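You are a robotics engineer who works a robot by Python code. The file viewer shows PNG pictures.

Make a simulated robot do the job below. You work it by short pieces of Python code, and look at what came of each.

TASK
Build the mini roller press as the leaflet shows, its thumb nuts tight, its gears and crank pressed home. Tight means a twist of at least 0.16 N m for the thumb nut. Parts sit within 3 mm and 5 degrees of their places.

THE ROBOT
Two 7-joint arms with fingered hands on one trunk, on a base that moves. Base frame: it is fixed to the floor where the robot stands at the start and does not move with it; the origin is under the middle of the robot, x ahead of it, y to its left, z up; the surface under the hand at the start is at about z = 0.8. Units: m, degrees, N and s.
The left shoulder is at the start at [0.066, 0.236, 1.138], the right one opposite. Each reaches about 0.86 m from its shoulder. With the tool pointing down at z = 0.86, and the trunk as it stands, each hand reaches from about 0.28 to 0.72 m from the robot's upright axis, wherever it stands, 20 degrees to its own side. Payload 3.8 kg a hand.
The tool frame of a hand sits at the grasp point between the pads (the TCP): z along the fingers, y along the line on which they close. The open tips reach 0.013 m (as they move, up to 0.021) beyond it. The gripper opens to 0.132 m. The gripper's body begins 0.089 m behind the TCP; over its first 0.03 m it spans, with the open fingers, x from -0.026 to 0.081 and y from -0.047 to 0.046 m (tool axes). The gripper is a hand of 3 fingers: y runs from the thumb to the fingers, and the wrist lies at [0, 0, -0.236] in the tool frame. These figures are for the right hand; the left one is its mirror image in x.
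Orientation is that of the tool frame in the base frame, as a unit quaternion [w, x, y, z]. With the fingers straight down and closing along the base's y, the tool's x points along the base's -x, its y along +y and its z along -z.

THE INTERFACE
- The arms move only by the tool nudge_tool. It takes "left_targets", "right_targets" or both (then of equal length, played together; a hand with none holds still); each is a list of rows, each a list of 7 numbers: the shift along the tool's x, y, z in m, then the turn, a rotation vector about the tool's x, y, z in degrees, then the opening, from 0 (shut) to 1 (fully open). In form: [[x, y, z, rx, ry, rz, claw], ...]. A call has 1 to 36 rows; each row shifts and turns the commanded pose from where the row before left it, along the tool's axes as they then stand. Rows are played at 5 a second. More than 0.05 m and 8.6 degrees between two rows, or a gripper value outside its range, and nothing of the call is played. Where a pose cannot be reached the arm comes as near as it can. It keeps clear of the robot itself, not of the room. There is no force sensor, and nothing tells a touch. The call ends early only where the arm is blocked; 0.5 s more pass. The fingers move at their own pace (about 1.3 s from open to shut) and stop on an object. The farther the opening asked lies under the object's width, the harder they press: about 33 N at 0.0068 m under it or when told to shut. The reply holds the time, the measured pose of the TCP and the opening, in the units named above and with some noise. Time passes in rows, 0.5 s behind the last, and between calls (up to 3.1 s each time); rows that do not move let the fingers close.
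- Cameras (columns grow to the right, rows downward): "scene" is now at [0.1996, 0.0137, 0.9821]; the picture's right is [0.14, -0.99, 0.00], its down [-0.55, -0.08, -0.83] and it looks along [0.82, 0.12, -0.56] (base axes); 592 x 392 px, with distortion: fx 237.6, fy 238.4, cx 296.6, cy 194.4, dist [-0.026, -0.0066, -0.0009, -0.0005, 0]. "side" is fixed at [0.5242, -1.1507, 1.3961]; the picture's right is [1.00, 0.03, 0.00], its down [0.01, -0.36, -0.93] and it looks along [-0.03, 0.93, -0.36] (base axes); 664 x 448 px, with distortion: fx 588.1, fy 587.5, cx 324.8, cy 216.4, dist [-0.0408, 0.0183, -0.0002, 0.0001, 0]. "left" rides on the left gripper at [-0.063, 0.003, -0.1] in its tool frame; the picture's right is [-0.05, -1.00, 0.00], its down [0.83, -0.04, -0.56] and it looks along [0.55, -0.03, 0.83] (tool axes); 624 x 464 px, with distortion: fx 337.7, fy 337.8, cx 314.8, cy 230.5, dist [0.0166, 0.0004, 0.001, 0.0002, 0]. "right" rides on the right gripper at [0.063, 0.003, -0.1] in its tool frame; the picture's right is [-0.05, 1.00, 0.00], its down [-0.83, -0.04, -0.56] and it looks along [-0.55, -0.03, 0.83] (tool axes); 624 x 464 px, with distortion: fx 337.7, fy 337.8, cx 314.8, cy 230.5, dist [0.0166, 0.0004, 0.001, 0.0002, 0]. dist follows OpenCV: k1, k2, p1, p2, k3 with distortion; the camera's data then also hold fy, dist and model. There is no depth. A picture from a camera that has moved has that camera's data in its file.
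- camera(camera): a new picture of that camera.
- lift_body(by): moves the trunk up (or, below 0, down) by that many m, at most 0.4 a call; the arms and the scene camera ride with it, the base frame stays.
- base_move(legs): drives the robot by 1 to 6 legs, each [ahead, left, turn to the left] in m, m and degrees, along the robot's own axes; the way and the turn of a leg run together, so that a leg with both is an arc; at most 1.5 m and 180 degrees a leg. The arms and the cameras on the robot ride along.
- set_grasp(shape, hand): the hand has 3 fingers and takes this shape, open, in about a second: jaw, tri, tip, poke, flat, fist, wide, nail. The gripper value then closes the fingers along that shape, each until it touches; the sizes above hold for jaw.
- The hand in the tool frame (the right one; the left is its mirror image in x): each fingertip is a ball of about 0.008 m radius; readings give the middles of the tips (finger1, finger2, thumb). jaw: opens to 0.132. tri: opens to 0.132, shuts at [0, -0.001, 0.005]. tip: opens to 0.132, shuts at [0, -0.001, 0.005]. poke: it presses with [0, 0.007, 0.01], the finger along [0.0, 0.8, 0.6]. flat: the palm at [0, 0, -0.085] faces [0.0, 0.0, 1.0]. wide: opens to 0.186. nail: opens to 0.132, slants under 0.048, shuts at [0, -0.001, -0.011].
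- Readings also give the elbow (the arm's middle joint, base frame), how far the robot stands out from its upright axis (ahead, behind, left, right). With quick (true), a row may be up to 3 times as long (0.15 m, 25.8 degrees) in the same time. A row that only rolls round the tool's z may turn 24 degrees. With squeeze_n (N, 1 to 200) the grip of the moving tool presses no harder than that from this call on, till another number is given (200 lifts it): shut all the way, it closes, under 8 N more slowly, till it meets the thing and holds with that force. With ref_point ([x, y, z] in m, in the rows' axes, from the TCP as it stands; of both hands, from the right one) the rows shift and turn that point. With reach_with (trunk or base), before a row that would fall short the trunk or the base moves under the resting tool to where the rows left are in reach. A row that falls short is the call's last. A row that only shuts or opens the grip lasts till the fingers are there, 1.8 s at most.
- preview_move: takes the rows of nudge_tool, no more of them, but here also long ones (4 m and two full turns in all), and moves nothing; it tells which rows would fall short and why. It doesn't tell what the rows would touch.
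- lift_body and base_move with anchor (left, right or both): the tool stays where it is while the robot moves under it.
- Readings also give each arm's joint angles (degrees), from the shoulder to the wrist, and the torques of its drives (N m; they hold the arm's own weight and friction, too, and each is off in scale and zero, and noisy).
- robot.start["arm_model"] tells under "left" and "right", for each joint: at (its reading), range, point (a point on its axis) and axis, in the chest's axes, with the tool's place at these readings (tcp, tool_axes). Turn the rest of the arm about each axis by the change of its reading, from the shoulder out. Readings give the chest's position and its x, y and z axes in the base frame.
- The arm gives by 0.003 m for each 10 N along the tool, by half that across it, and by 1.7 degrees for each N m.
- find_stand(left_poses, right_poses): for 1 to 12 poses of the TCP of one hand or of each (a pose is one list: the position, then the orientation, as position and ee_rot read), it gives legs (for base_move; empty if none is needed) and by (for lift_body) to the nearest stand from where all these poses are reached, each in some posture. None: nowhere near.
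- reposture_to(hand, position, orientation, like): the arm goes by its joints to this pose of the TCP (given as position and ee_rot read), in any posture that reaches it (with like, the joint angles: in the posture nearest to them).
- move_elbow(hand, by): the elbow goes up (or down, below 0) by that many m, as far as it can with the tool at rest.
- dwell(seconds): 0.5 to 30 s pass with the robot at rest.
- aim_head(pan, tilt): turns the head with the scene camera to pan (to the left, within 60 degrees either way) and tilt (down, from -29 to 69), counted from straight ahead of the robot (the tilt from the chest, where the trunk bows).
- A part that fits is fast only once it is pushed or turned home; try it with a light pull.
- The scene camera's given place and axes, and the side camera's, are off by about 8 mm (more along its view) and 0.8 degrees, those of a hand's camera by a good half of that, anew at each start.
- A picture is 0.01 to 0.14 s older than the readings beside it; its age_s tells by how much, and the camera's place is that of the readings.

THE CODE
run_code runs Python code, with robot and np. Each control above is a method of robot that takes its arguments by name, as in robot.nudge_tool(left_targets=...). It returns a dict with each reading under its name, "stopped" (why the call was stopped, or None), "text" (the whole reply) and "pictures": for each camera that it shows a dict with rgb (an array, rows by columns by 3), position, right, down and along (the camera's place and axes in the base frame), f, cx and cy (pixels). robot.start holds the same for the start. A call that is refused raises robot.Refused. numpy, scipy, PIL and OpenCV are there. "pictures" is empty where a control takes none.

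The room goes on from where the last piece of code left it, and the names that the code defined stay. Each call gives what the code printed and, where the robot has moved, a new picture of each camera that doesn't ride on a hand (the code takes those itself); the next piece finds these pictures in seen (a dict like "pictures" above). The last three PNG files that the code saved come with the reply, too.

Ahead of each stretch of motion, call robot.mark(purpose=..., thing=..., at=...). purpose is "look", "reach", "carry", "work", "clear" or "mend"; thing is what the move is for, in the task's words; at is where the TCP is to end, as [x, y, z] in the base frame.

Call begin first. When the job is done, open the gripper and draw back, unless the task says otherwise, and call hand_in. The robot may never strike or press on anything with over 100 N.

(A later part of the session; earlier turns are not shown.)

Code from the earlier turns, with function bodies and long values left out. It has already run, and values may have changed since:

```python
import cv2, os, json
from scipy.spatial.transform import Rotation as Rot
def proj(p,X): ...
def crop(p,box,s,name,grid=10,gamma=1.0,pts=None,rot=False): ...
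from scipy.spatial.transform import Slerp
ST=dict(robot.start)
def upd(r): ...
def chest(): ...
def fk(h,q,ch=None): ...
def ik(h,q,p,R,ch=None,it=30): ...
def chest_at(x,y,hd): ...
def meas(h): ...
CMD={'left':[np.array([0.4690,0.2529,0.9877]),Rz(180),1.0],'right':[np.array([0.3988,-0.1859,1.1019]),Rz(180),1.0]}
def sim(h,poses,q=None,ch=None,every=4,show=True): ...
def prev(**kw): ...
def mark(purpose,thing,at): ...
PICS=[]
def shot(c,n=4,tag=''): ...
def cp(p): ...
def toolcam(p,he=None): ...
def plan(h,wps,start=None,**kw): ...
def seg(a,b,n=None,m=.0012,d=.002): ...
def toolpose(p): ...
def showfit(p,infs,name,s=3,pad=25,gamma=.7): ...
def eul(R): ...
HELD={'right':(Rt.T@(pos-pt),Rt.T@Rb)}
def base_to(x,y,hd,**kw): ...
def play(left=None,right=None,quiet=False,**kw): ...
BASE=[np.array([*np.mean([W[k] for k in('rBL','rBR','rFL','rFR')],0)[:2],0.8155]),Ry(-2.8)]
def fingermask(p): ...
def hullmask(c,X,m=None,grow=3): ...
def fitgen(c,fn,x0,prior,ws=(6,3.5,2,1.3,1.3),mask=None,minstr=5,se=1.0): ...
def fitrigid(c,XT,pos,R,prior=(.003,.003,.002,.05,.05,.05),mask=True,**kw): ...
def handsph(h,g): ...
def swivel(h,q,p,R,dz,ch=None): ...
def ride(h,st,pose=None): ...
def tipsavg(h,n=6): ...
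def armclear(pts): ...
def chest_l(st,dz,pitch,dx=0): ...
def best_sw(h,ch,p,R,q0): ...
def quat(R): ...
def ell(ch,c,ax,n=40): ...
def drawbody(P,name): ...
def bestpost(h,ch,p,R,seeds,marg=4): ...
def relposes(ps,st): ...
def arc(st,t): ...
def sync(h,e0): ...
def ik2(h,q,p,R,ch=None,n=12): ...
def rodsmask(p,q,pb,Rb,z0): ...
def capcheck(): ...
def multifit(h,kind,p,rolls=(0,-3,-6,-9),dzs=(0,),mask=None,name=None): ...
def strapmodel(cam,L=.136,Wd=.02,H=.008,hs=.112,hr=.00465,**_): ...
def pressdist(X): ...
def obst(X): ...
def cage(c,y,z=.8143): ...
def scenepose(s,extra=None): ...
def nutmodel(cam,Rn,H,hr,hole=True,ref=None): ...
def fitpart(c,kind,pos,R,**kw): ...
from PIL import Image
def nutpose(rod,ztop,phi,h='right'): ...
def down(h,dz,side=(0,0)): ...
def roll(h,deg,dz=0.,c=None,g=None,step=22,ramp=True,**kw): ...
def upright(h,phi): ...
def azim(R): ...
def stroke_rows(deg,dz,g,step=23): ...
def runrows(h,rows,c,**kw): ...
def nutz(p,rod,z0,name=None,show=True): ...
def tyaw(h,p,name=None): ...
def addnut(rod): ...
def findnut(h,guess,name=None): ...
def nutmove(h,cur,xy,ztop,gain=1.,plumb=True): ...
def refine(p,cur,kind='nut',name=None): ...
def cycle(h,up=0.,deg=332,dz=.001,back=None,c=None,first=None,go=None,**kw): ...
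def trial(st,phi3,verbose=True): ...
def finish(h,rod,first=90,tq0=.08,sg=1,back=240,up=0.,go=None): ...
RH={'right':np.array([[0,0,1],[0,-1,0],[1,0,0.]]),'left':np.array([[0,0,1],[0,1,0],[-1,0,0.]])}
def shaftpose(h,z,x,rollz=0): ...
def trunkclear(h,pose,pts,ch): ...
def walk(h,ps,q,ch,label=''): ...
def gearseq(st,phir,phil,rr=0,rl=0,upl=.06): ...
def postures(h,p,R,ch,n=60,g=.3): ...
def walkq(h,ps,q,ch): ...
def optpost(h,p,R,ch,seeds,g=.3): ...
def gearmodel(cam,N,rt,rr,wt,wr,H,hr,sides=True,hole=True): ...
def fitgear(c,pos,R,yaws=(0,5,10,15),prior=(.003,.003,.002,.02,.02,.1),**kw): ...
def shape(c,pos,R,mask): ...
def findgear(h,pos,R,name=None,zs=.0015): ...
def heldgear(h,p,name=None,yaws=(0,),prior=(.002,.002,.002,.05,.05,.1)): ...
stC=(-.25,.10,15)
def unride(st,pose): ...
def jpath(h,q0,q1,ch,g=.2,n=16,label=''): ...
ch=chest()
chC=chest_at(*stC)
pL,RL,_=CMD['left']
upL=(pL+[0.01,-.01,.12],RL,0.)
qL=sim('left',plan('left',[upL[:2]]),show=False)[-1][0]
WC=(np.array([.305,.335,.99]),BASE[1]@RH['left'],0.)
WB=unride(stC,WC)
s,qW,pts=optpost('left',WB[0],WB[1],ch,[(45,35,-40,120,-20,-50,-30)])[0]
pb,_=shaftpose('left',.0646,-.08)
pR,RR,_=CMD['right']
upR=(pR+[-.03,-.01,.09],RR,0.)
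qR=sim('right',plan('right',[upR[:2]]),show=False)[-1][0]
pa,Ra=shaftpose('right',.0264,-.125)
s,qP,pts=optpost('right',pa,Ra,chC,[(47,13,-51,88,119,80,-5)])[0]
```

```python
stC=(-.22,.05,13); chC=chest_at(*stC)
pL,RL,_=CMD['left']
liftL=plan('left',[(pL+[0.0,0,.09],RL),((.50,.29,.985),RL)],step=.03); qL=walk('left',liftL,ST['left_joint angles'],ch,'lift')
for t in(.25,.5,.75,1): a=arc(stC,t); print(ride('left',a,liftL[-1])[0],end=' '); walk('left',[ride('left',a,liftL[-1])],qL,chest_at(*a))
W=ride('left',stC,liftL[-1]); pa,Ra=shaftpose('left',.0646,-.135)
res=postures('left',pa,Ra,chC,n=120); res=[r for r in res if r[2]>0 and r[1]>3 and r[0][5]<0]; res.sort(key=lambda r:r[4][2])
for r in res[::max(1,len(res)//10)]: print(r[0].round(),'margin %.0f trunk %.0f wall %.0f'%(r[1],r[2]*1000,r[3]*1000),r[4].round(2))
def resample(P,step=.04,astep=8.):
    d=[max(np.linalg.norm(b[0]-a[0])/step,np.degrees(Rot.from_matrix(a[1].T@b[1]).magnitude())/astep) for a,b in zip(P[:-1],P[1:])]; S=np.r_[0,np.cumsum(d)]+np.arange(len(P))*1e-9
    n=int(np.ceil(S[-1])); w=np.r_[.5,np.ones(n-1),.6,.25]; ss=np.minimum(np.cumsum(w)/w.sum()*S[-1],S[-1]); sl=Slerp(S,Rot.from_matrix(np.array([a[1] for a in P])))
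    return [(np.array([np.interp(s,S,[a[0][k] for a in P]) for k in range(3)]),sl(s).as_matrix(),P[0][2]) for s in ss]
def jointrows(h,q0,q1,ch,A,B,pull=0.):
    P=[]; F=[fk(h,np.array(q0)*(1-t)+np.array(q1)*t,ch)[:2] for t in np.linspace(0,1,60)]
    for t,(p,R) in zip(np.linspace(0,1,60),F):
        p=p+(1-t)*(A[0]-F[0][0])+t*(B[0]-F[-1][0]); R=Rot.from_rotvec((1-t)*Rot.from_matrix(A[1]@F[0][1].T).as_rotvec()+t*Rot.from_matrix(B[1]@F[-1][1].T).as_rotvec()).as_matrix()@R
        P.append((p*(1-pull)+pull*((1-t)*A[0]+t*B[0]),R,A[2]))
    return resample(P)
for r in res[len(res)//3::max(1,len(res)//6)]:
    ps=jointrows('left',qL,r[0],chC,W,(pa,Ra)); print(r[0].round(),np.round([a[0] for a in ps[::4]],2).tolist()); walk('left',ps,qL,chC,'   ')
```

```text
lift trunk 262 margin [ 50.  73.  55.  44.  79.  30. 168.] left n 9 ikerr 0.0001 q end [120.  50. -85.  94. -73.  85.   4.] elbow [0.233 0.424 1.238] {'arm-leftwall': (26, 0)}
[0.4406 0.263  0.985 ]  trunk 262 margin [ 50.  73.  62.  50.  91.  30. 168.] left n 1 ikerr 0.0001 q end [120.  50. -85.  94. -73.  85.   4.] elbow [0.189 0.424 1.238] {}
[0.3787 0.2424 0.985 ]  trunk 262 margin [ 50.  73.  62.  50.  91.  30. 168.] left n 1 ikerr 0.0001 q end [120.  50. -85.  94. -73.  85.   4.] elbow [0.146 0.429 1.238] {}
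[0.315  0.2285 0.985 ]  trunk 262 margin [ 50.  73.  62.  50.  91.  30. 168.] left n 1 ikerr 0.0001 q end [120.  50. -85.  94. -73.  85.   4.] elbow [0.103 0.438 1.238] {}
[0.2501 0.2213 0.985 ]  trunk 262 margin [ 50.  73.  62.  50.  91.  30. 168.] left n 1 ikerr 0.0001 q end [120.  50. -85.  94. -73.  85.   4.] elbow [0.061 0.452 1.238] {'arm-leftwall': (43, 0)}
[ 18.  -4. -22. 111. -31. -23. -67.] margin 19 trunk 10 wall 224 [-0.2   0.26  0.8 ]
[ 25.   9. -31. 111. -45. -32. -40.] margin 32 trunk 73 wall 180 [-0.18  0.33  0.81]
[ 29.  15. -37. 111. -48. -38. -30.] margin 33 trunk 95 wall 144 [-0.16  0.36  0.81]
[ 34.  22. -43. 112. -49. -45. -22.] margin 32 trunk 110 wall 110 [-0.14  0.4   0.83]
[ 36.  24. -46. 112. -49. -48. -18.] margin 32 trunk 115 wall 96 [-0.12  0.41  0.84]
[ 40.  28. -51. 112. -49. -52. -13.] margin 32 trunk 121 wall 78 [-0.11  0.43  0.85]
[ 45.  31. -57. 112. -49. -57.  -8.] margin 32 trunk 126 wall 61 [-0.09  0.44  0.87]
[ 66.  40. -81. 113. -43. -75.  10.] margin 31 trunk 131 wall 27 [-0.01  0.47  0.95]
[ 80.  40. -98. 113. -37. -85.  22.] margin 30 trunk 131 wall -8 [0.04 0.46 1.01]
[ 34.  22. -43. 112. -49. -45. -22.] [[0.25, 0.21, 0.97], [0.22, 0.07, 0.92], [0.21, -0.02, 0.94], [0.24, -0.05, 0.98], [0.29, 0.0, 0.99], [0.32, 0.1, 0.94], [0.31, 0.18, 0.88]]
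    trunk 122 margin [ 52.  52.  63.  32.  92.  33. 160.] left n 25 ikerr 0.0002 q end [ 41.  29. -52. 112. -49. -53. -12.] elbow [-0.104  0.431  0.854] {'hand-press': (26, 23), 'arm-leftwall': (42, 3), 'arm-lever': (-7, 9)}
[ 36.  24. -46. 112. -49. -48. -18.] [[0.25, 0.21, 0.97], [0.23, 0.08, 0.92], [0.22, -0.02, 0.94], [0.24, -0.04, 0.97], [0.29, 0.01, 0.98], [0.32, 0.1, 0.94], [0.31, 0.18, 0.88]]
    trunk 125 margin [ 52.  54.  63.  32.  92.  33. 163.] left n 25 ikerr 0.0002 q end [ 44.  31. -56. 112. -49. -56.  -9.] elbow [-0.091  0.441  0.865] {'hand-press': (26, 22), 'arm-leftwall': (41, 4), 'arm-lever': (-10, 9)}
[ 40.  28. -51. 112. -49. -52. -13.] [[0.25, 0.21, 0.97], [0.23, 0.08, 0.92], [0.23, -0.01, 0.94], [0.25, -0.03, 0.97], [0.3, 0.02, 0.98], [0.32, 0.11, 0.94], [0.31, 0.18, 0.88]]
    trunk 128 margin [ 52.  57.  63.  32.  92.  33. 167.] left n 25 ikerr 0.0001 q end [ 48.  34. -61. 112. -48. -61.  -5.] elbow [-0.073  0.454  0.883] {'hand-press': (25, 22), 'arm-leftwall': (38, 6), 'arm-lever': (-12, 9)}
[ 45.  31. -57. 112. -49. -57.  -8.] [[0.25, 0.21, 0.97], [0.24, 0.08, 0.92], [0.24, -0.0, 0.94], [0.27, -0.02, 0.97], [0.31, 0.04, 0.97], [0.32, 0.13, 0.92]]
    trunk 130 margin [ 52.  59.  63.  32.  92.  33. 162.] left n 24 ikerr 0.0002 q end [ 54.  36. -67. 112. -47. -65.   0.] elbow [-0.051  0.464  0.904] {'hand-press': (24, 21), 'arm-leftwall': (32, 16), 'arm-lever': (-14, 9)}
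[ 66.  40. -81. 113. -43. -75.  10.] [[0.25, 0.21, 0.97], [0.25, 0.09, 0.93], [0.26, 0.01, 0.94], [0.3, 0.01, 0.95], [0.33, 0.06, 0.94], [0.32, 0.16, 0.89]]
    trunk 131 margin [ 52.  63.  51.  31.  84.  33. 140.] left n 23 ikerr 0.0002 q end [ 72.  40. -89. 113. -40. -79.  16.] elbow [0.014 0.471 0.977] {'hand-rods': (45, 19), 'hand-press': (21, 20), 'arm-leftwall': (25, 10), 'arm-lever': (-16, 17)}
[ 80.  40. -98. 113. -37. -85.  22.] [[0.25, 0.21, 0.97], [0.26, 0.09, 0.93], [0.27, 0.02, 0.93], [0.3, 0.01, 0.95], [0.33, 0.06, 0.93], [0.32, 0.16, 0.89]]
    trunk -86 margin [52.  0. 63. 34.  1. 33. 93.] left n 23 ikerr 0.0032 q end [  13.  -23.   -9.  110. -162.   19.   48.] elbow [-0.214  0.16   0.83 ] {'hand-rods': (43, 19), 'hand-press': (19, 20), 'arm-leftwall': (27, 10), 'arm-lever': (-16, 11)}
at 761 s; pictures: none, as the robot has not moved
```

```python
pR,RR,_=CMD['right']; liftR=plan('right',[(pR+[-.01,0,.04],RR),(pR+[-.03,-.01,.09],RR)],step=.03); qR=sim('right',liftR,show=False)[-1][0]
def leftpath(st,t=.25,pull=0.):
    chC=chest_at(*st); W=ride('left',st,liftL[-1]); pa,Ra=shaftpose('left',.0646,-.13)
    q,e,pts=ik('left',(34,20,-43,95,-49,-42,-22),pa,Ra,chC,it=100)
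    q=swivel('left',q,pa,Ra,.84+t*.1-pts[3][2],chC)
    return jointrows('left',qL,q,chC,W,(pa,Ra),pull),q,chC
def rightpath(st,rr):
    chC=chest_at(*st); W=ride('right',st,liftR[-1]); pa,Ra=shaftpose('right',.0264,-.115,rr)
    best=None
    for j7 in(-120,0,120):
        q,e,pts=ik('right',(70,15,-75,75,-35,-85,j7),pa,Ra,chC,it=150)
        if e<1e-3 and q[5]<0 and(best is None or abs(q[6]-qR[6])<abs(best[6]-qR[6])): best=q
    if best is None: return None,None,chC
    return jointrows('right',qR,best,chC,W,(pa,Ra),.6),best,chC
for st in[(-.30,.04,13),(-.28,.02,13),(-.26,0,13),(-.30,.06,10),(-.28,.0,18),(-.32,.08,10)]:
    ps,q,chC=leftpath(st); print('==',st,q.round()); walk('left',ps,qL,chC,'  L')
    for rr in(0,180):
        ps,q,chC=rightpath(st,rr)
        if ps: print('   target',q.round()); walk('right',ps,qR,chC,'  R%d'%rr)
```

```text
== (-0.3, 0.04, 13) [ 48.  23. -45.  96. -46. -43. -12.]
  L trunk 176 margin [ 52.  52.  63.  48.  92.  33. 168.] left n 24 ikerr 0.0002 q end [ 55.  29. -56.  96. -45. -50.  -2.] elbow [-0.112  0.421  0.896] {'hand-press': (21, 22)}
   target [  97.    8. -114.   67.    5.  -97. -139.]
  R0 trunk 130 margin [66. 27. 21. 14. 61. 11. 42.] right n 31 ikerr 0.0002 q end [ 104.    4. -126.   67.   19.  -95. -130.] elbow [ 0.085 -0.004  1.066] {'hand-rods': (40, 27), 'hand-press': (19, 30)}
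   target [ 70.  10. -71.  67. -40. -87.  12.]
  R180 trunk 145 margin [ 83.  34.  49.  14.  65.  13. 142.] right n 16 ikerr 0.0000 q end [ 87.  11. -98.  67. -12. -96.  30.] elbow [ 0.089 -0.062  0.996] {'hand-rods': (36, 13), 'hand-press': (19, 15)}
== (-0.28, 0.02, 13) [ 45.  27. -45. 101. -45. -44. -11.]
  L trunk 177 margin [ 52.  57.  63.  43.  92.  33. 168.] left n 24 ikerr 0.0002 q end [ 52.  34. -56. 101. -45. -51.  -1.] elbow [-0.11   0.423  0.897] {'hand-press': (21, 22)}
   target [  97.    5. -113.   65.    6.  -98. -140.]
  R0 trunk 116 margin [65. 23. 21. 14. 61. 10. 42.] right n 31 ikerr 0.0002 q end [ 105.    0. -126.   65.   22.  -96. -130.] elbow [ 0.092 -0.006  1.064] {'hand-rods': (38, 27), 'hand-press': (19, 30)}
   target [ 70.   6. -72.  65. -40. -89.  12.]
  R180 trunk 132 margin [ 82.  30.  47.  14.  64.  12. 142.] right n 17 ikerr 0.0001 q end [  88.    7. -100.   65.  -10.  -98.   30.] elbow [ 0.1   -0.062  0.996] {'hand-rods': (35, 14), 'hand-press': (19, 15)}
== (-0.26, 0, 13) [ 42.  31. -45. 106. -45. -44. -11.]
  L trunk 176 margin [ 52.  60.  63.  38.  92.  33. 168.] left n 24 ikerr 0.0002 q end [ 49.  37. -55. 106. -45. -51.  -1.] elbow [-0.111  0.422  0.897] {'hand-press': (21, 22)}
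   target [  96.    1. -112.   63.    6. -100. -141.]
  R0 trunk 101 margin [64. 19. 20. 14. 61. 10. 41.] right n 32 ikerr 0.0002 q end [ 105.   -4. -127.   63.   25.  -97. -131.] elbow [ 0.098 -0.009  1.061] {'hand-rods': (36, 28), 'hand-press': (19, 31)}
   target [ 71.   2. -72.  63. -41. -91.  11.]
  R180 trunk 117 margin [ 81.  26.  46.  14.  64.  10. 141.] right n 17 ikerr 0.0001 q end [  89.    3. -101.   63.   -7. -100.   31.] elbow [ 0.108 -0.061  0.997] {'hand-rods': (33, 14), 'hand-press': (19, 15)}
== (-0.3, 0.06, 10) [ 48.  24. -46.  97. -47. -47. -11.]
  L trunk 175 margin [ 52.  53.  63.  46.  92.  33. 167.] left n 24 ikerr 0.0002 q end [ 55.  30. -57.  98. -45. -55.  -1.] elbow [-0.094  0.435  0.897] {'hand-press': (21, 22), 'arm-lever': (35, 9)}
   target [  97.    8. -114.   68.    4.  -96. -139.]
  R0 trunk 129 margin [65. 27. 20. 14. 61. 11. 43.] right n 32 ikerr 0.0001 q end [ 105.    4. -127.   68.   18.  -94. -129.] elbow [ 0.081 -0.001  1.069] {'hand-rods': (41, 28), 'hand-press': (19, 31)}
   target [ 70.  10. -72.  68. -40. -86.  12.]
  R180 trunk 144 margin [ 83.  34.  48.  14.  64.  14. 143.] right n 17 ikerr 0.0001 q end [ 87.  11. -99.  68. -13. -95.  29.] elbow [ 0.083 -0.062  0.995] {'hand-rods': (38, 14), 'hand-press': (19, 16)}
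== (-0.28, 0.0, 18) [ 47.  25. -45.  97. -44. -38. -13.]
  L trunk 178 margin [ 52.  54.  63.  47.  92.  33. 168.] left n 24 ikerr 0.0002 q end [ 54.  31. -56.  97. -44. -45.  -1.] elbow [-0.131  0.403  0.897] {'hand-press': (21, 22)}
   target [  96.    8. -113.   66.    8. -101. -139.]
  R0 trunk 127 margin [66. 26. 21. 14. 61.  9. 42.] right n 31 ikerr 0.0002 q end [ 104.    3. -126.   66.   23.  -98. -130.] elbow [ 0.105 -0.007  1.064] {'hand-rods': (37, 27), 'hand-press': (19, 30)}
   target [ 70.   8. -70.  66. -40. -92.  11.]
  R180 trunk 141 margin [ 82.  33.  48.  14.  64.  11. 142.] right n 16 ikerr 0.0000 q end [  88.   10.  -99.   66.   -9. -101.   30.] elbow [ 0.113 -0.062  0.996] {'hand-rods': (33, 13), 'hand-press': (18, 14)}
== (-0.32, 0.08, 10) [ 50.  19. -45.  92. -48. -45. -11.]
  L trunk 169 margin [ 51.  48.  63.  50.  92.  33. 168.] left n 25 ikerr 0.0002 q end [ 57.  25. -55.  92. -45. -53.  -2.] elbow [-0.102  0.429  0.894] {'hand-press': (21, 23), 'arm-leftwall': (34, 0), 'arm-lever': (41, 9)}
   target [  97.   11. -115.   69.    3.  -93. -138.]
  R0 trunk 141 margin [66. 30. 21. 14. 61. 12. 43.] right n 32 ikerr 0.0001 q end [ 104.    7. -126.   69.   15.  -92. -129.] elbow [0.072 0.001 1.069] {'hand-rods': (42, 29), 'hand-press': (19, 31)}
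   target [ 70.  13. -72.  69. -39. -84.  13.]
  R180 trunk 156 margin [ 84.  34.  50.  14.  64.  16. 143.] right n 16 ikerr 0.0000 q end [ 86.  15. -97.  69. -15. -92.  29.] elbow [ 0.069 -0.061  0.995] {'hand-rods': (39, 13), 'hand-press': (19, 15)}
at 761 s; pictures: none, as the robot has not moved
```

```python
stC=(-.30,.045,13)
psL,q,chC=leftpath(stC); walk('left',psL,qL,chC,'L'); pb,Rb_=shaftpose('left',.0646,-.08)
prev(left=liftL+relposes(psL+[(pb,Rb_,0.)],stC))
psR,q,chC=rightpath(stC,180); pb,Rb_=shaftpose('right',.0264,-.08,180); prev(right=liftR+relposes(psR+[(pb,Rb_,0.)],stC))
for t in(.15,.3,.5,.75,1): a=arc(stC,t); print(np.round(a,2),ride('left',a,liftL[-1])[0],end=' '); walk('left',[ride('left',a,liftL[-1])],qL,chest_at(*a)); walk('right',[ride('right',a,liftR[-1])],qR,chest_at(*a))
walk('right',liftR,ST['right_joint angles'],chest())
```

```text
L trunk 174 margin [ 52.  52.  63.  48.  92.  33. 168.] left n 24 ikerr 0.0002 q end [ 55.  29. -56.  96. -45. -51.  -2.] elbow [-0.111  0.422  0.895] {'hand-press': (21, 22)}
every row is in reach
every row is in reach
[ 0.07 -0.05 33.48] [0.4529 0.2702 0.985 ]  trunk 262 margin [ 50.  73.  62.  50.  91.  30. 168.] left n 1 ikerr 0.0001 q end [120.  50. -85.  94. -73.  85.   4.] elbow [0.195 0.421 1.238] {}
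 trunk 239 margin [101.  30.  91.  14.  59.  43. 163.] right n 1 ikerr 0.0001 q end [ 69. 117. -56. 130. 105. -72.   9.] elbow [ 0.442 -0.46   1.252] {}
[ 0.   -0.05 29.87] [0.4047 0.2534 0.985 ]  trunk 262 margin [ 50.  73.  62.  50.  91.  30. 168.] left n 1 ikerr 0.0001 q end [120.  50. -85.  94. -73.  85.   4.] elbow [0.157 0.42  1.238] {}
 trunk 239 margin [101.  30.  91.  14.  59.  43. 163.] right n 1 ikerr 0.0001 q end [ 69. 117. -56. 130. 105. -72.   9.] elbow [ 0.348 -0.475  1.252] {}
[-0.09 -0.03 25.05] [0.3389 0.2357 0.985 ]  trunk 262 margin [ 50.  73.  62.  50.  91.  30. 168.] left n 1 ikerr 0.0001 q end [120.  50. -85.  94. -73.  85.   4.] elbow [0.106 0.422 1.238] {}
 trunk 239 margin [101.  30.  91.  14.  59.  43. 163.] right n 1 ikerr 0.0001 q end [ 69. 117. -56. 130. 105. -72.   9.] elbow [ 0.221 -0.485  1.252] {}
[-0.19  0.   19.02] [0.255  0.2216 0.985 ]  trunk 262 margin [ 50.  73.  62.  50.  91.  30. 168.] left n 1 ikerr 0.0001 q end [120.  50. -85.  94. -73.  85.   4.] elbow [0.043 0.432 1.238] {}
 trunk 239 margin [101.  30.  91.  14.  59.  43. 163.] right n 1 ikerr 0.0001 q end [ 69. 117. -56. 130. 105. -72.   9.] elbow [ 0.062 -0.483  1.252] {}
[-0.3   0.05 13.  ] [0.1701 0.2163 0.985 ]  trunk 262 margin [ 50.  73.  62.  50.  91.  30. 168.] left n 1 ikerr 0.0001 q end [120.  50. -85.  94. -73.  85.   4.] elbow [-0.019  0.447  1.238] {}
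 trunk 239 margin [101.  30.  91.  14.  59.  43. 163.] right n 1 ikerr 0.0001 q end [ 69. 117. -56. 130. 105. -72.   9.] elbow [-0.096 -0.464  1.252] {}
 trunk 239 margin [101.  30.  86.  14.  59.  43. 161.] right n 6 ikerr 0.0001 q end [ 69. 117. -56. 130. 105. -72.   9.] elbow [ 0.535 -0.44   1.252] {'hand-chan': (41, 0)}
at 761 s; pictures: scene, side
```

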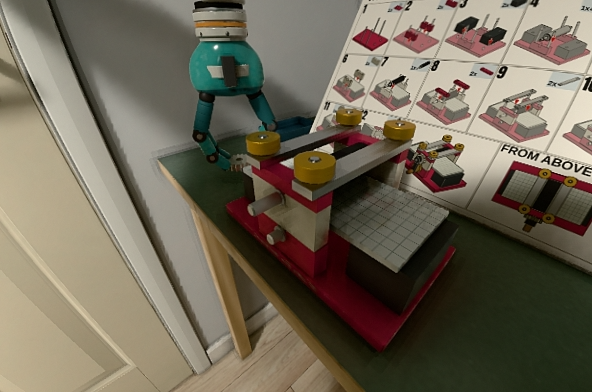

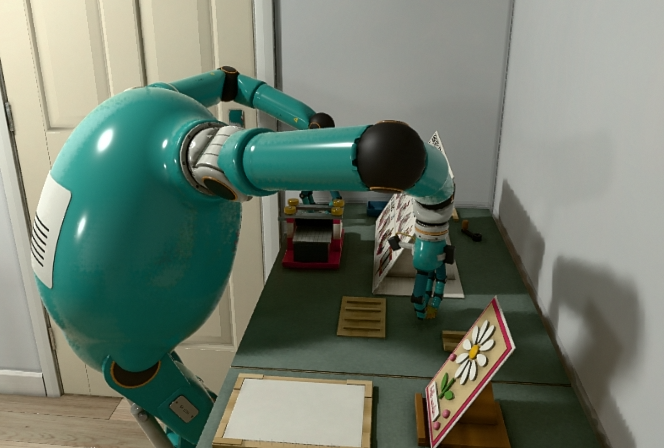

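```python
mark('carry','white gear',shaftpose('left',.0646,-.08)[0])
play(left=liftL,right=liftR)
for h in('right','left'): heldgear(h,shot(h),prior=(.003,.003,.003,.1,.1,.1))
```

```text
left t 763.1 pos [0.499  0.2884 0.9852] err mm [-1.  -1.6  0.2] rot err [0.59 0.06 0.23] w 0.0269 q [121.2, 49.9, -85.3, 94.6, -72.8, 85.4, 5.1] elb [0.2352, 0.4239, 1.2361] tq [15.62, 4.9, 7.06, -0.98, -0.01, 0.13, -0.2]
right t 763.1 pos [ 0.6497 -0.1731  0.9241] err mm [-0.1  5.7 -5.4] rot err [ 0.37 -0.04  0.21] w 0.0287 q [67.9, 116.7, -55.2, 130.4, 104.6, -71.5, 9.3] elb [0.5412, -0.438, 1.2489] tq [5.04, 10.88, 4.05, -1.68, -0.18, 0.08, 0.1]
right held [-0.68  1.08  4.1 ] axis in tool [-0.2   1.18] inl 0.90 n 115 tips in part [[4.1, 24.5, -0.2], [21.1, 7.0, -0.9], [-15.1, -16.9, -0.6]]
left held [1.05 1.26 3.59] axis in tool [0.63 0.99] inl 0.92 n 118 tips in part [[-10.3, 21.0, -1.5], [-24.4, 1.5, -0.7], [20.5, -10.7, -1.3]]
at 763 s; pictures: scene, side
```

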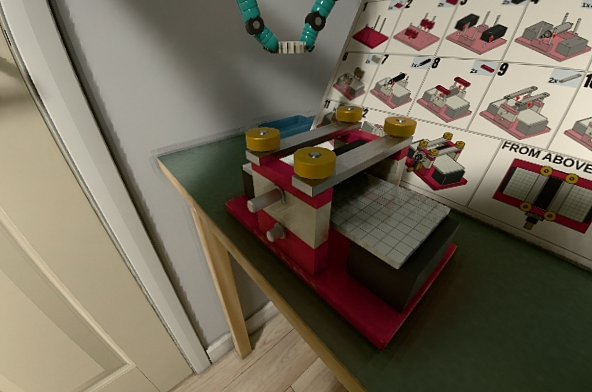

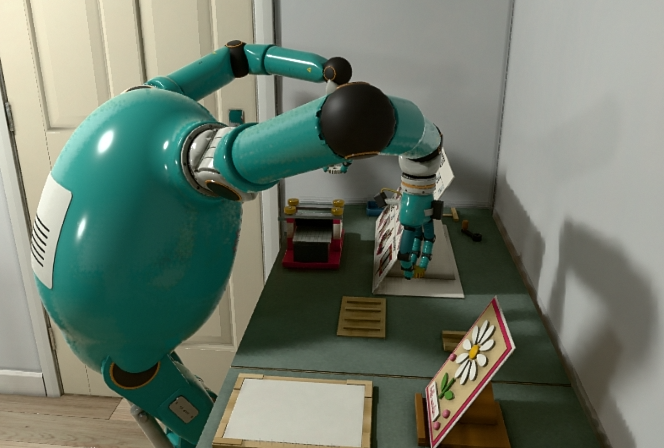

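```python
pa_=shot('right',8); upd(robot.dwell(seconds=3)); pb_=shot('right',8)
for pp in(pa_,pb_): heldgear('right',pp,prior=(.003,.003,.003,.1,.1,.1))
A=cv2.cvtColor(pa_['rgb'].astype(np.uint8),cv2.COLOR_RGB2GRAY)[160:285,290:360].astype(np.float32); B=cv2.cvtColor(pb_['rgb'].astype(np.uint8),cv2.COLOR_RGB2GRAY)[160:285,290:360].astype(np.float32)
w=np.eye(2,3,dtype=np.float32); cc,w=cv2.findTransformECC(A,B,w,cv2.MOTION_TRANSLATION); print(cc,w[:,2],ST['right_fingertips'],ST['right_width'])
```

```text
right held [-0.74  1.08  4.18] axis in tool [-0.13  1.15] inl 0.91 n 115 tips in part [[3.2, 23.0, -0.4], [21.1, 7.0, -0.8], [-15.1, -16.9, -0.5]]
right held [-0.7   0.84  4.11] axis in tool [0.18 1.17] inl 0.92 n 116 tips in part [[3.3, 23.2, -0.3], [21.3, 7.2, -0.9], [-14.9, -16.7, -0.5]]
0.9981989330432915 [-0.4962  0.0588] [[0.0118, 0.0206, 0.0049], [-0.0122, 0.0201, 0.0054], [-0.0002, -0.0216, 0.0042]] 0.0289
at 766 s; pictures: scene, side
```

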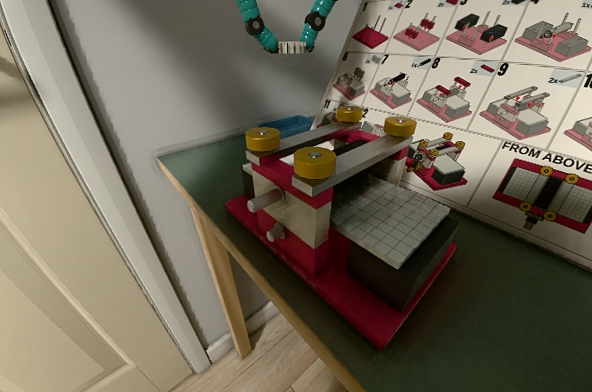

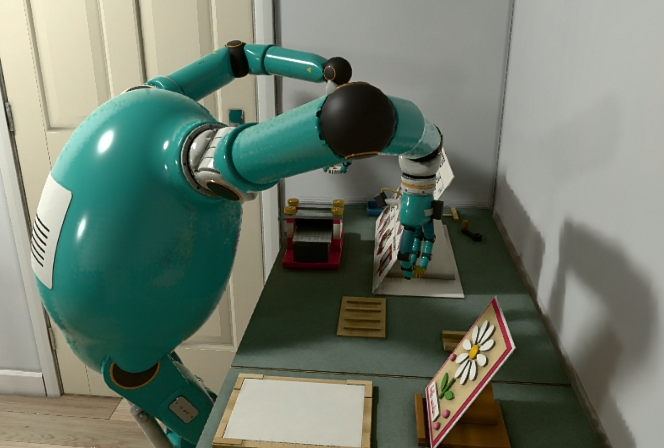

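```python
base_to(*stC)
for h in('right','left'): heldgear(h,shot(h),prior=(.003,.003,.003,.1,.1,.1))
print(ST['head pan, tilt'])
```

```text
base [-0.2933, 0.0377, 13.6] [0.573, 0.28, 0.401, 0.617] chest [-0.272, 0.0463, 1.1302]
left t 769.5 pos [0.1696 0.2195 0.985 ] err mm [-5.3  5.6  0. ] rot err [ 0.09 -0.42  0.11] w 0.0259 q [121.0, 50.3, -85.1, 95.0, -72.9, 85.0, 5.0] elb [-0.0193, 0.45, 1.2368] tq [15.15, 4.99, 6.86, -0.82, -0.1, 0.01, -0.21]
right t 769.5 pos [ 0.1223 -0.2661  0.9255] err mm [-3.1  9.6 -4. ] rot err [ 0.33 -0.28  0.07] w 0.0286 q [67.9, 116.8, -55.2, 130.4, 104.6, -71.5, 9.3] elb [-0.0853, -0.4636, 1.2461] tq [5.29, 10.59, 4.3, -1.55, -0.24, 0.07, 0.1]
right held [-0.74  0.22  4.25] axis in tool [-0.98 -0.46] inl 0.77 n 115 tips in part [[4.0, 23.5, -0.8], [21.6, 7.7, -1.1], [-15.6, -17.6, 0.0]]
left held [1.32 0.6  4.26] axis in tool [ 0.03 -0.13] inl 0.94 n 123 tips in part [[-9.8, 20.9, -1.3], [-24.6, 1.2, -0.8], [19.9, -10.9, 0.6]]
[8.1, 33.8]
at 769 s; pictures: scene, side
```

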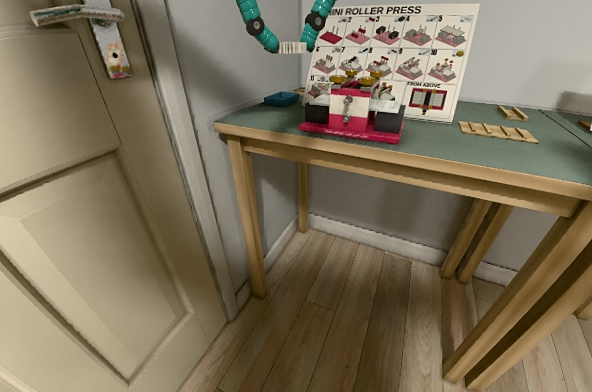

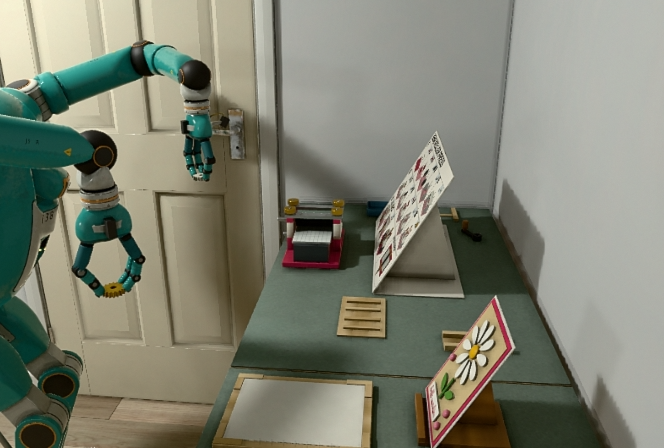

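```python
pr=shot('right',6); pl=shot('left',6)
heldgear('right',pr,'a.png',prior=(.003,.003,.003,.1,.1,.1)); heldgear('left',pl,'b.png',prior=(.003,.003,.003,.1,.1,.1)); print(ST['right_fingertips'],ST['left_fingertips'])
pl0=[pp for pp in PICS if pp['cam']=='left' and pp.get('t')==763.1][-1]
o=np.hstack([crop(pl0,(240,130,380,260),4,None),crop(pl,(240,130,380,260),4,None)]); o2=np.hstack([crop(pb_,(255,150,395,280),4,None),crop(pr,(255,150,395,280),4,None)]); Image.fromarray(np.vstack([o,o2])).save('c.png')
```

```text
right held [-0.73  0.22  4.25] axis in tool [-0.98 -0.5 ] inl 0.80 n 115 tips in part [[4.0, 23.5, -0.8], [21.6, 7.7, -1.1], [-15.6, -17.6, 0.0]]
left held [1.34 0.6  4.3 ] axis in tool [ 0.01 -0.17] inl 0.94 n 123 tips in part [[-9.8, 20.9, -1.3], [-24.6, 1.3, -0.8], [19.9, -10.8, 0.7]]
[[0.0115, 0.0207, 0.0047], [-0.0122, 0.0201, 0.0054], [-0.0003, -0.0233, 0.0044]] [[-0.012, 0.0195, 0.0055], [0.0124, 0.0226, 0.005], [0.0009, -0.0221, 0.0037]]
at 769 s; pictures: a.png, b.png, c.png
```

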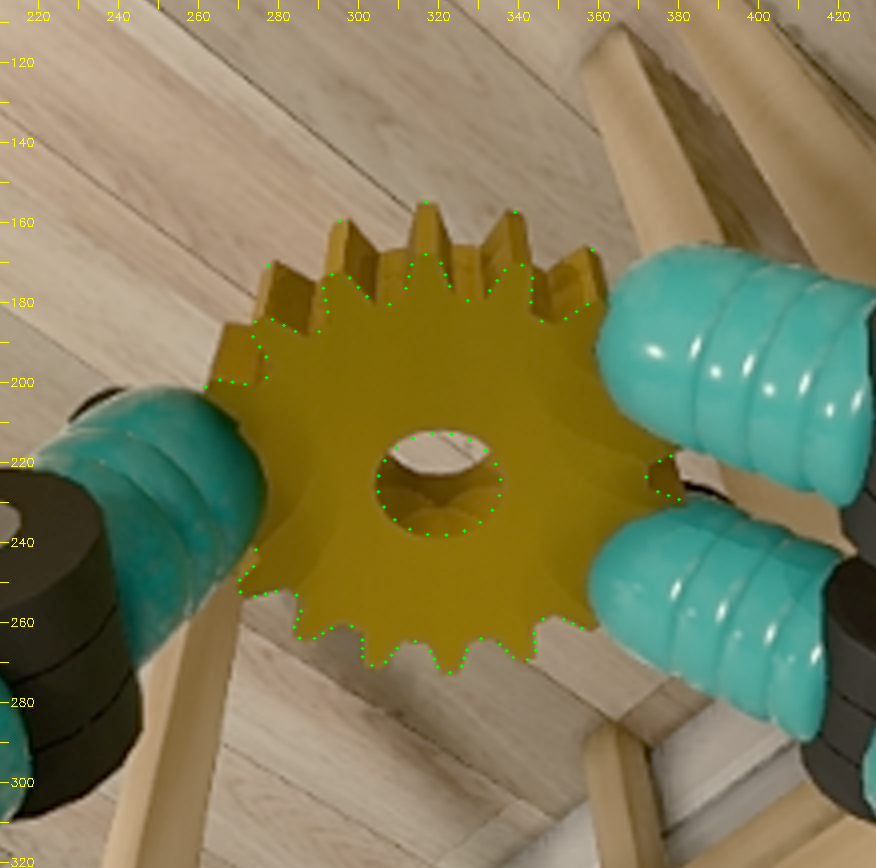

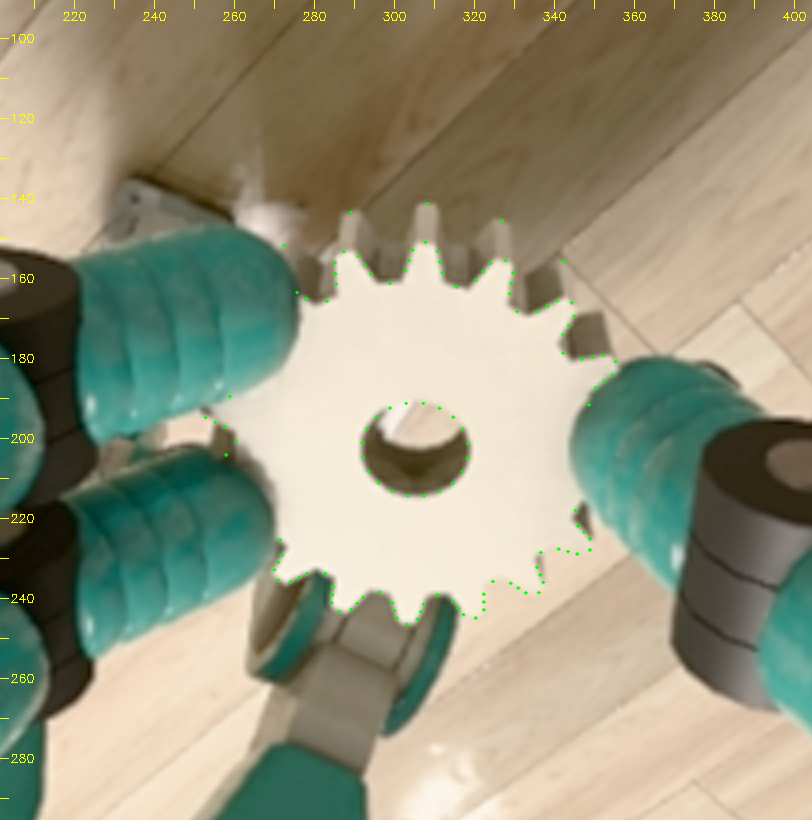

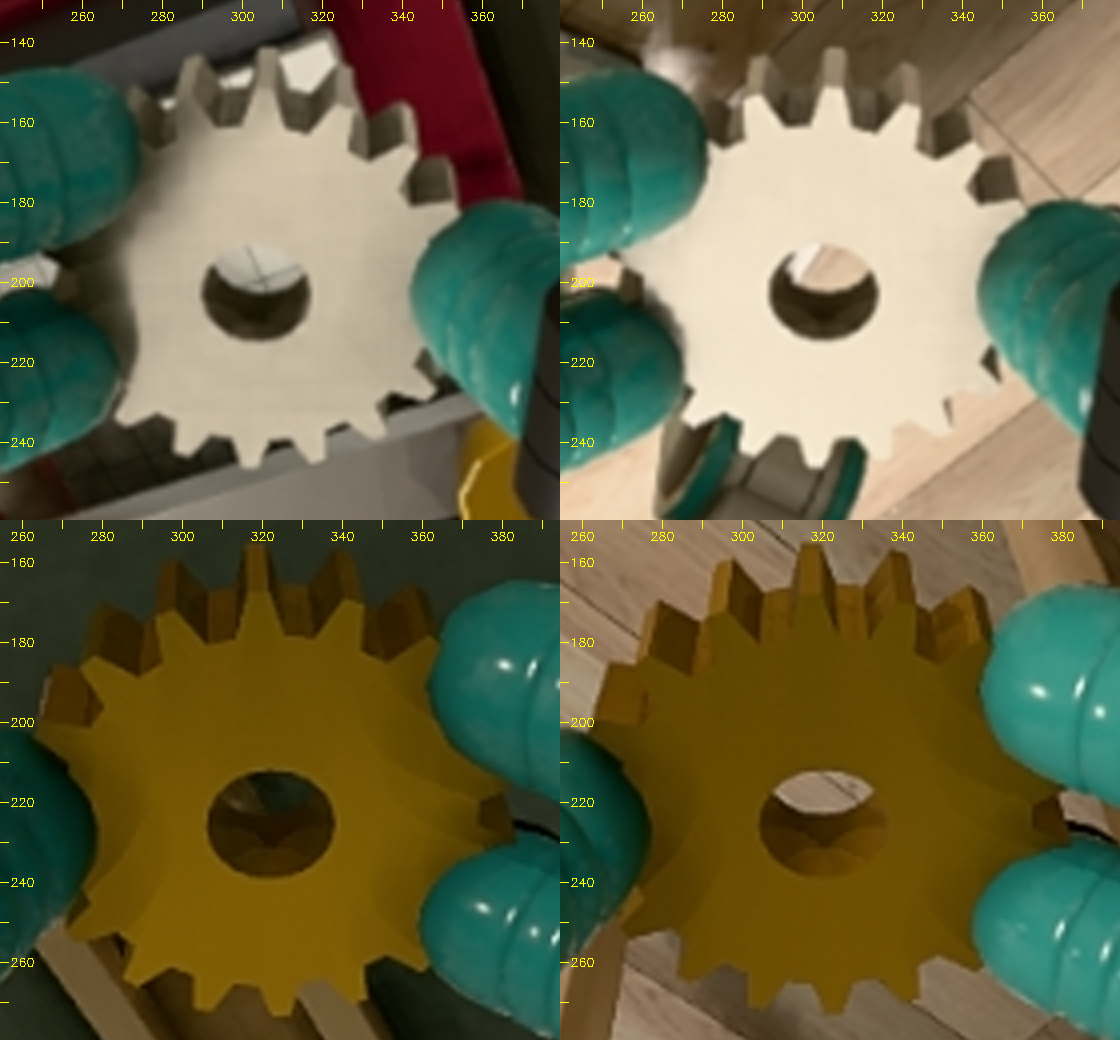

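```python
CMD['left'][0]=meas('left')[0]-[-.0005,0,0]; CMD['right'][0]=meas('right')[0]-[0,.005,-.004]
chC=chest(); qL=np.array(ST['left_joint angles']); pa,Ra=shaftpose('left',.0646,-.125); pa=pa-Ra@(HELD['left'][0]*[1,1,0])
q,e,pts=ik('left',(34,20,-43,95,-49,-42,-22),pa,Ra,chC,it=100); q=swivel('left',q,pa,Ra,.865-pts[3][2],chC)
psL=jointrows('left',qL,q,chC,CMD['left'],(pa,Ra)); print(q.round(),np.round([a[0] for a in psL[::3]],2).tolist()); walk('left',psL,qL,chC,'L'); r=prev(left=psL)
if 'every row' in r['text']:
    play(left=psL); pl=shot('left'); crop(pl,(0,0,624,464),2,'a.png',grid=20,gamma=.8); heldgear('left',pl,prior=(.003,.003,.003,.1,.1,.1))
```

```text
[ 49.  23. -46.  95. -46. -43. -11.] [[0.17, 0.2, 0.98], [0.17, 0.1, 0.94], [0.18, 0.02, 0.95], [0.2, -0.03, 0.97], [0.24, -0.03, 0.99], [0.28, 0.01, 0.99], [0.32, 0.08, 0.96], [0.33, 0.16, 0.9]]
L trunk 177 margin [ 51.  52.  63.  49.  92.  33. 168.] left n 24 ikerr 0.0002 q end [ 57.  29. -57.  95. -44. -51.  -1.] elbow [-0.106  0.423  0.897] {'hand-press': (16, 22)}
every row is in reach
left t 774.8 pos [0.3249 0.1847 0.8801] err mm [ 0.2 -0.1  0.6] rot err [ 0.32 -0.33  0.22] w 0.0257 q [55.8, 28.1, -55.6, 95.4, -45.2, -50.3, -2.2] elb [-0.1105, 0.4205, 0.8923] tq [12.65, 2.43, 5.56, 3.61, -0.81, 0.19, -0.29]
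left held [2.02 0.59 5.28] axis in tool [ 0.38 -1.38] inl 0.94 n 119 tips in part [[-9.6, 21.5, -0.8], [-24.3, 1.7, -0.2], [20.4, -9.6, 2.6]]
at 775 s; pictures: scene, side, a.png
```

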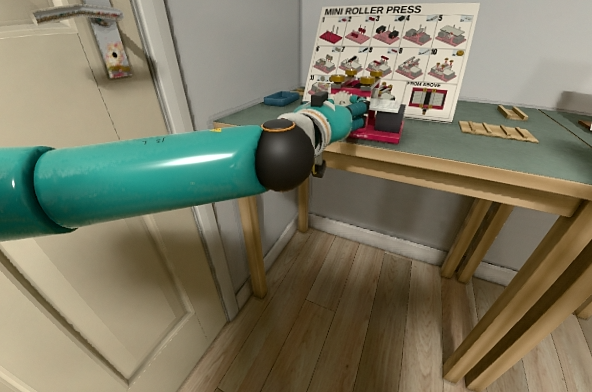

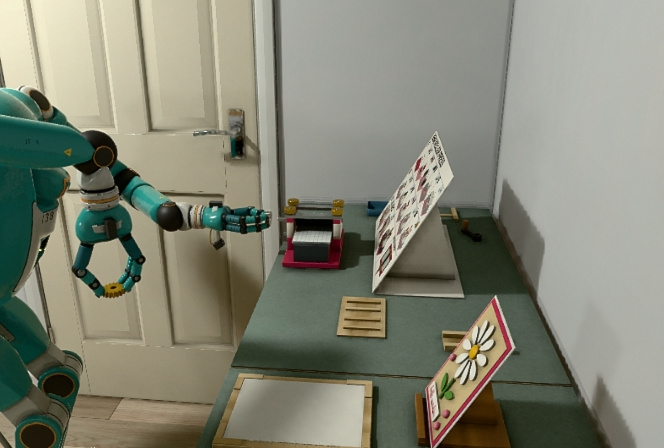

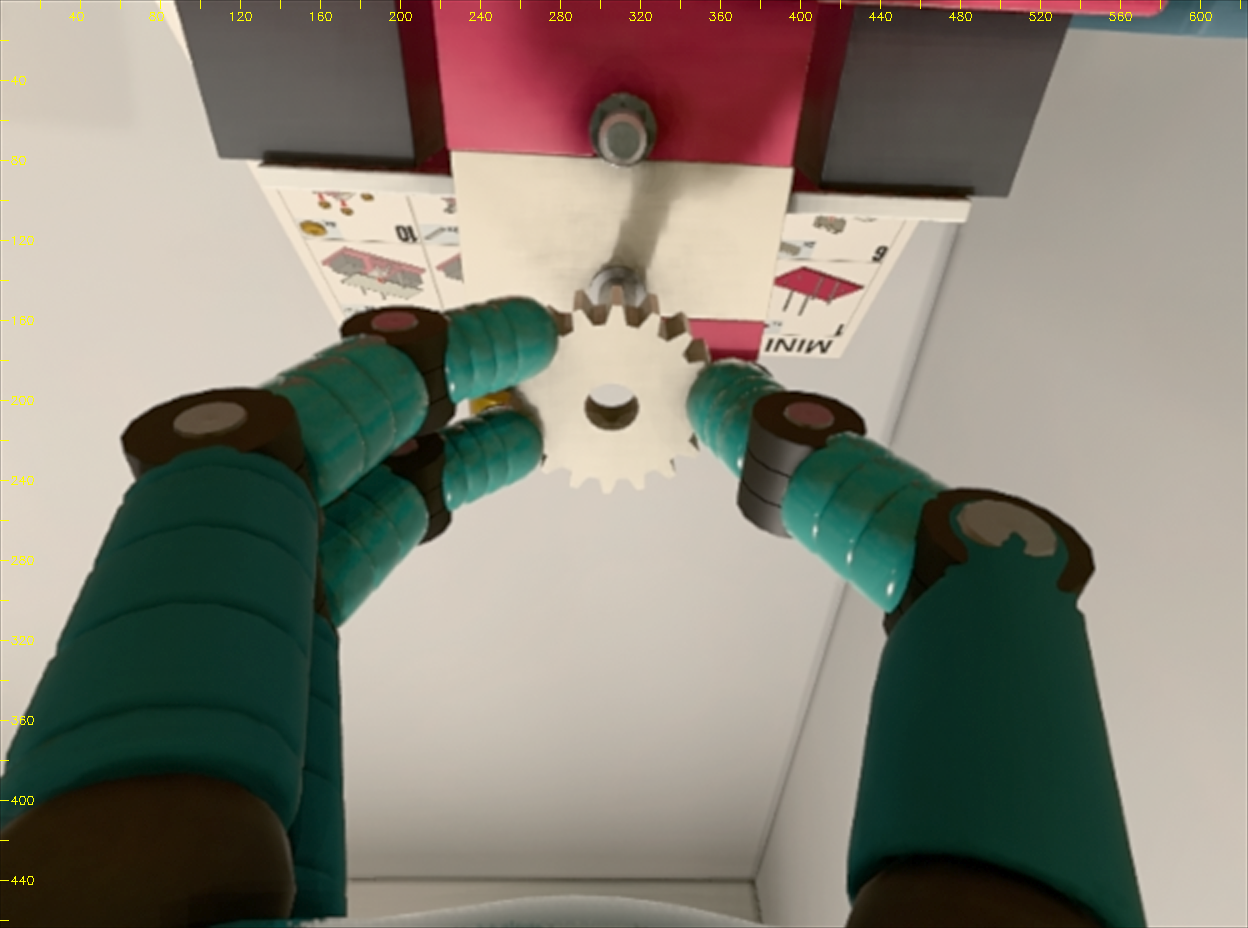

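```python
def xcirc(x,z,r,y=0.,th=None):
    th=np.radians(np.arange(0,360,15)) if th is None else th
    return np.c_[x+0*th,y+r*np.cos(th),z+r*np.sin(th)],np.c_[0*th,-np.sin(th),np.cos(th)]
def frontmodel():
    S=[]; x=-.064
    for s in(-1,1):
        S+=[seg((x,s*.04,.003),(x,s*.04,.031),d=.003),seg((x,s*.0398,.034),(x,s*.0398,.069),d=.003),seg((x,s*.0398,.071),(x,s*.0398,.081),d=.003)]
        S+=[seg((-.04,s*.106,.003),(-.04,s*.106,.041),d=.004),seg((-.04,s*.054,.003),(-.04,s*.054,.036),d=.004),seg((-.04,s*.097,.042),(-.04,s*.105,.042),d=.003)]
        S+=[seg((x,s*.011,z),(x,s*.039,z),d=.003) for z in(.032,.0702)]+[seg((x,s*.002,.0822),(x,s*.018,.0822),d=.003)]
        S+=[seg((-.065,s*.045,0),(-.065,s*.108,0),d=.006)]
    return np.vstack([s[0] for s in S]),np.vstack([s[1] for s in S])
def gearmask(p,h=None):
    h=p['cam']; hp,hR=HELD[h]; th=np.radians(np.arange(0,360,20)); X=np.vstack([np.c_[.0215*np.cos(th),.0215*np.sin(th),0*th+z] for z in(0,-.01)])
    return hullmask(toolcam(p),hp+X@hR.T,fingermask(p))
def frontpose(p,mask,start=None,name=None,extra=(),box=None):
    q=cp(p); X,T=frontmodel()
    for e in extra: X=np.vstack([X,e[0]]); T=np.vstack([T,e[1]])
    pos,R,inf=fitrigid(q,(X,T),*(start or BASE),prior=(.005,.005,.005,.012,.012,.012),ws=(9,6,3.5,2,1.3,1.3),mask=mask)
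    print('press',pos,eul(R),'inl %.2f n %d'%(inf['inl'],inf['n']),'sd',np.round(inf['sd']*1000,2))
    if name: showfit(q,[inf],name,3,pad=15)
    return q,pos,R,inf
HELD['left']=(np.array([.00107,.0006,.0036]),HELD['left'][1]); heldgear('left',pl,'b.png',prior=(.001,.002,.0002,.01,.01,.1))
q,pos,Rb,inf=frontpose(pl,gearmask(pl),name='a.png')
C=[xcirc(-.0775,.0264,.005),xcirc(-.0675,.0264,.008),xcirc(-.0675,.0646,.008),xcirc(-.0928,.0646,.005)]
crop(pl,(270,30,350,220),6,'c.png',pts=proj(q,pos+np.vstack([c[0] for c in C])@Rb.T));
```

```text
left held [1.19 0.59 3.68] axis in tool [ 0.6  -1.36] inl 0.76 n 118 tips in part [[-10.0, 20.7, -2.4], [-24.7, 1.0, -1.7], [20.1, -10.4, 1.0]]
press [0.4475 0.1785 0.8155] [-2.89  0.43  0.15] inl 0.74 n 108 sd [0.28 0.1  0.46 1.63 7.51 2.28]
at 775 s; pictures: b.png, a.png, c.png
```

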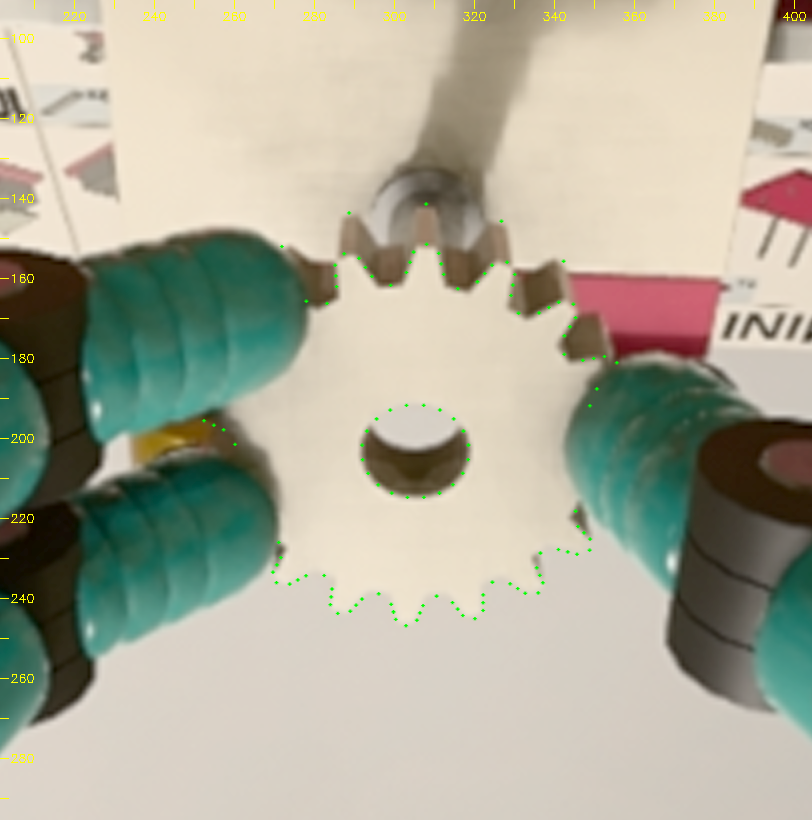

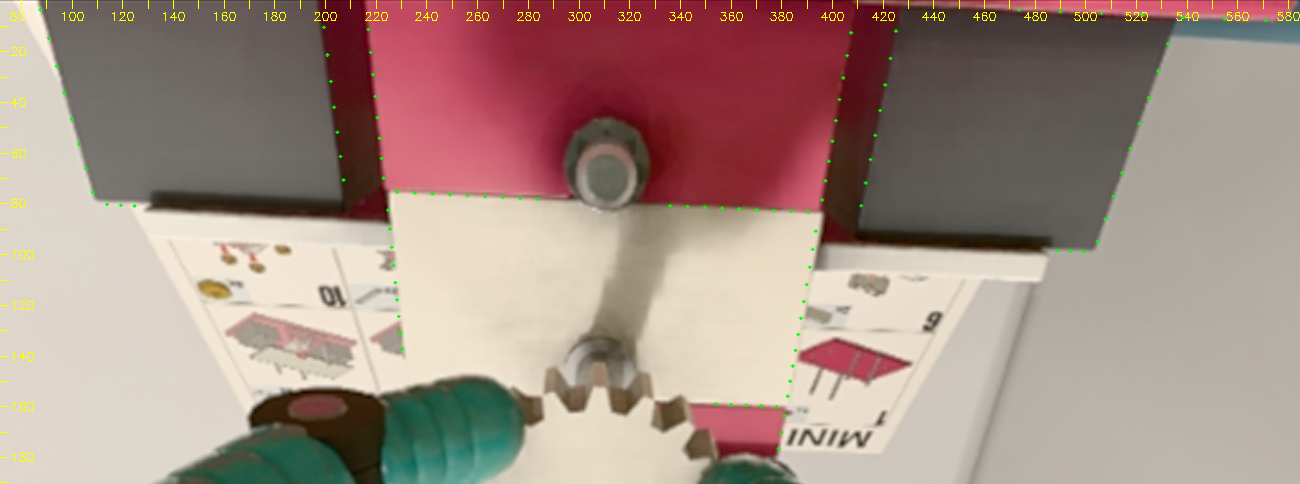

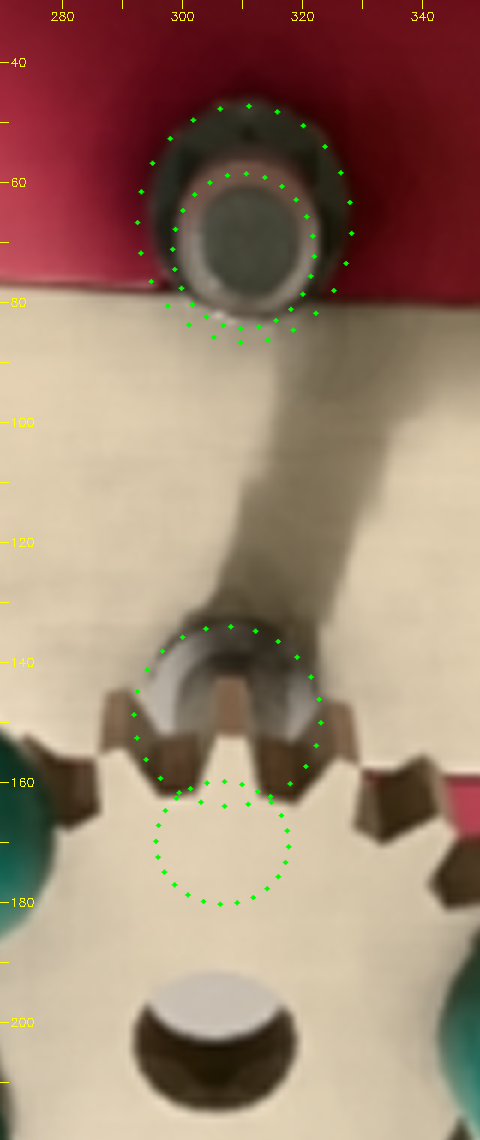

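```python
def fitcirc(q,pos,Rb,x,z,r,mask=None,th=None,rs=.0005):
    def fn(v): X,T=xcirc(x,z+v[1],r+v[2],v[0],th); return pos+X@Rb.T,T@Rb.T
    v,i=fitgen(q,fn,np.zeros(3),(.001,.001,rs),ws=(2.5,1.8,1.3,1.3),mask=mask,minstr=3); print('circle x %.1f: y %.2f z %.2f r %.2f inl %.2f n %d'%(x*1000,v[0]*1000,(z+v[1])*1000,(r+v[2])*1000,i['inl'],i['n'])); return v,i
m=gearmask(pl); th=np.radians(np.arange(0,360,8.))
I=[fitcirc(q,pos,Rb,-.0775,.0258,.0037,None,th)[1],fitcirc(q,pos,Rb,-.0765,.0258,.005,None,th)[1],fitcirc(q,pos,Rb,-.067,.026,.0075,None,th)[1],fitcirc(q,pos,Rb,-.067,.0644,.0075,None,np.radians(np.arange(190,351,6.)),.0001)[1],fitcirc(q,pos,Rb,-.067,.0644,.005,None,np.radians(np.arange(190,351,6.)),.0001)[1]]
crop(pl,(280,35,340,165),9,'c.png',pts=np.vstack([i['uv'] for i in I]),gamma=.8)
def gearrel(h,p,pos,Rb):
    pt,Rt=toolpose(p); hp,hR=HELD[h]; a=Rb.T@(pt+Rt@hp-pos); Ra=Rb.T@Rt@hR; ax=-Ra[:,2]; b=a+ax*.010
    ph=np.degrees(np.arctan2(Ra[2,0],Ra[1,0]))%20
    print('outer face',np.round(a*1000,2),'inner',np.round(b*1000,2),'axis dy,dz deg',np.round(np.degrees(ax[1:]),2),'tooth phase %.1f'%ph); return a,Ra,pos,Rb
cur=gearrel('left',pl,pos,Rb)
```

```text
circle x -77.5: y 0.48 z 25.62 r 3.54 inl 1.00 n 45
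circle x -76.5: y 0.25 z 25.76 r 5.13 inl 0.87 n 45
circle x -67.0: y 0.35 z 25.44 r 7.52 inl 0.89 n 45
circle x -67.0: y 0.31 z 63.21 r 7.52 inl 0.63 n 27
circle x -67.0: y 0.38 z 63.91 r 5.00 inl 0.78 n 27
outer face [-121.47    0.06   65.34] inner [-111.47   -0.12   65.38] axis dy,dz deg [-1.02  0.24] tooth phase 11.0
at 775 s; pictures: c.png
```

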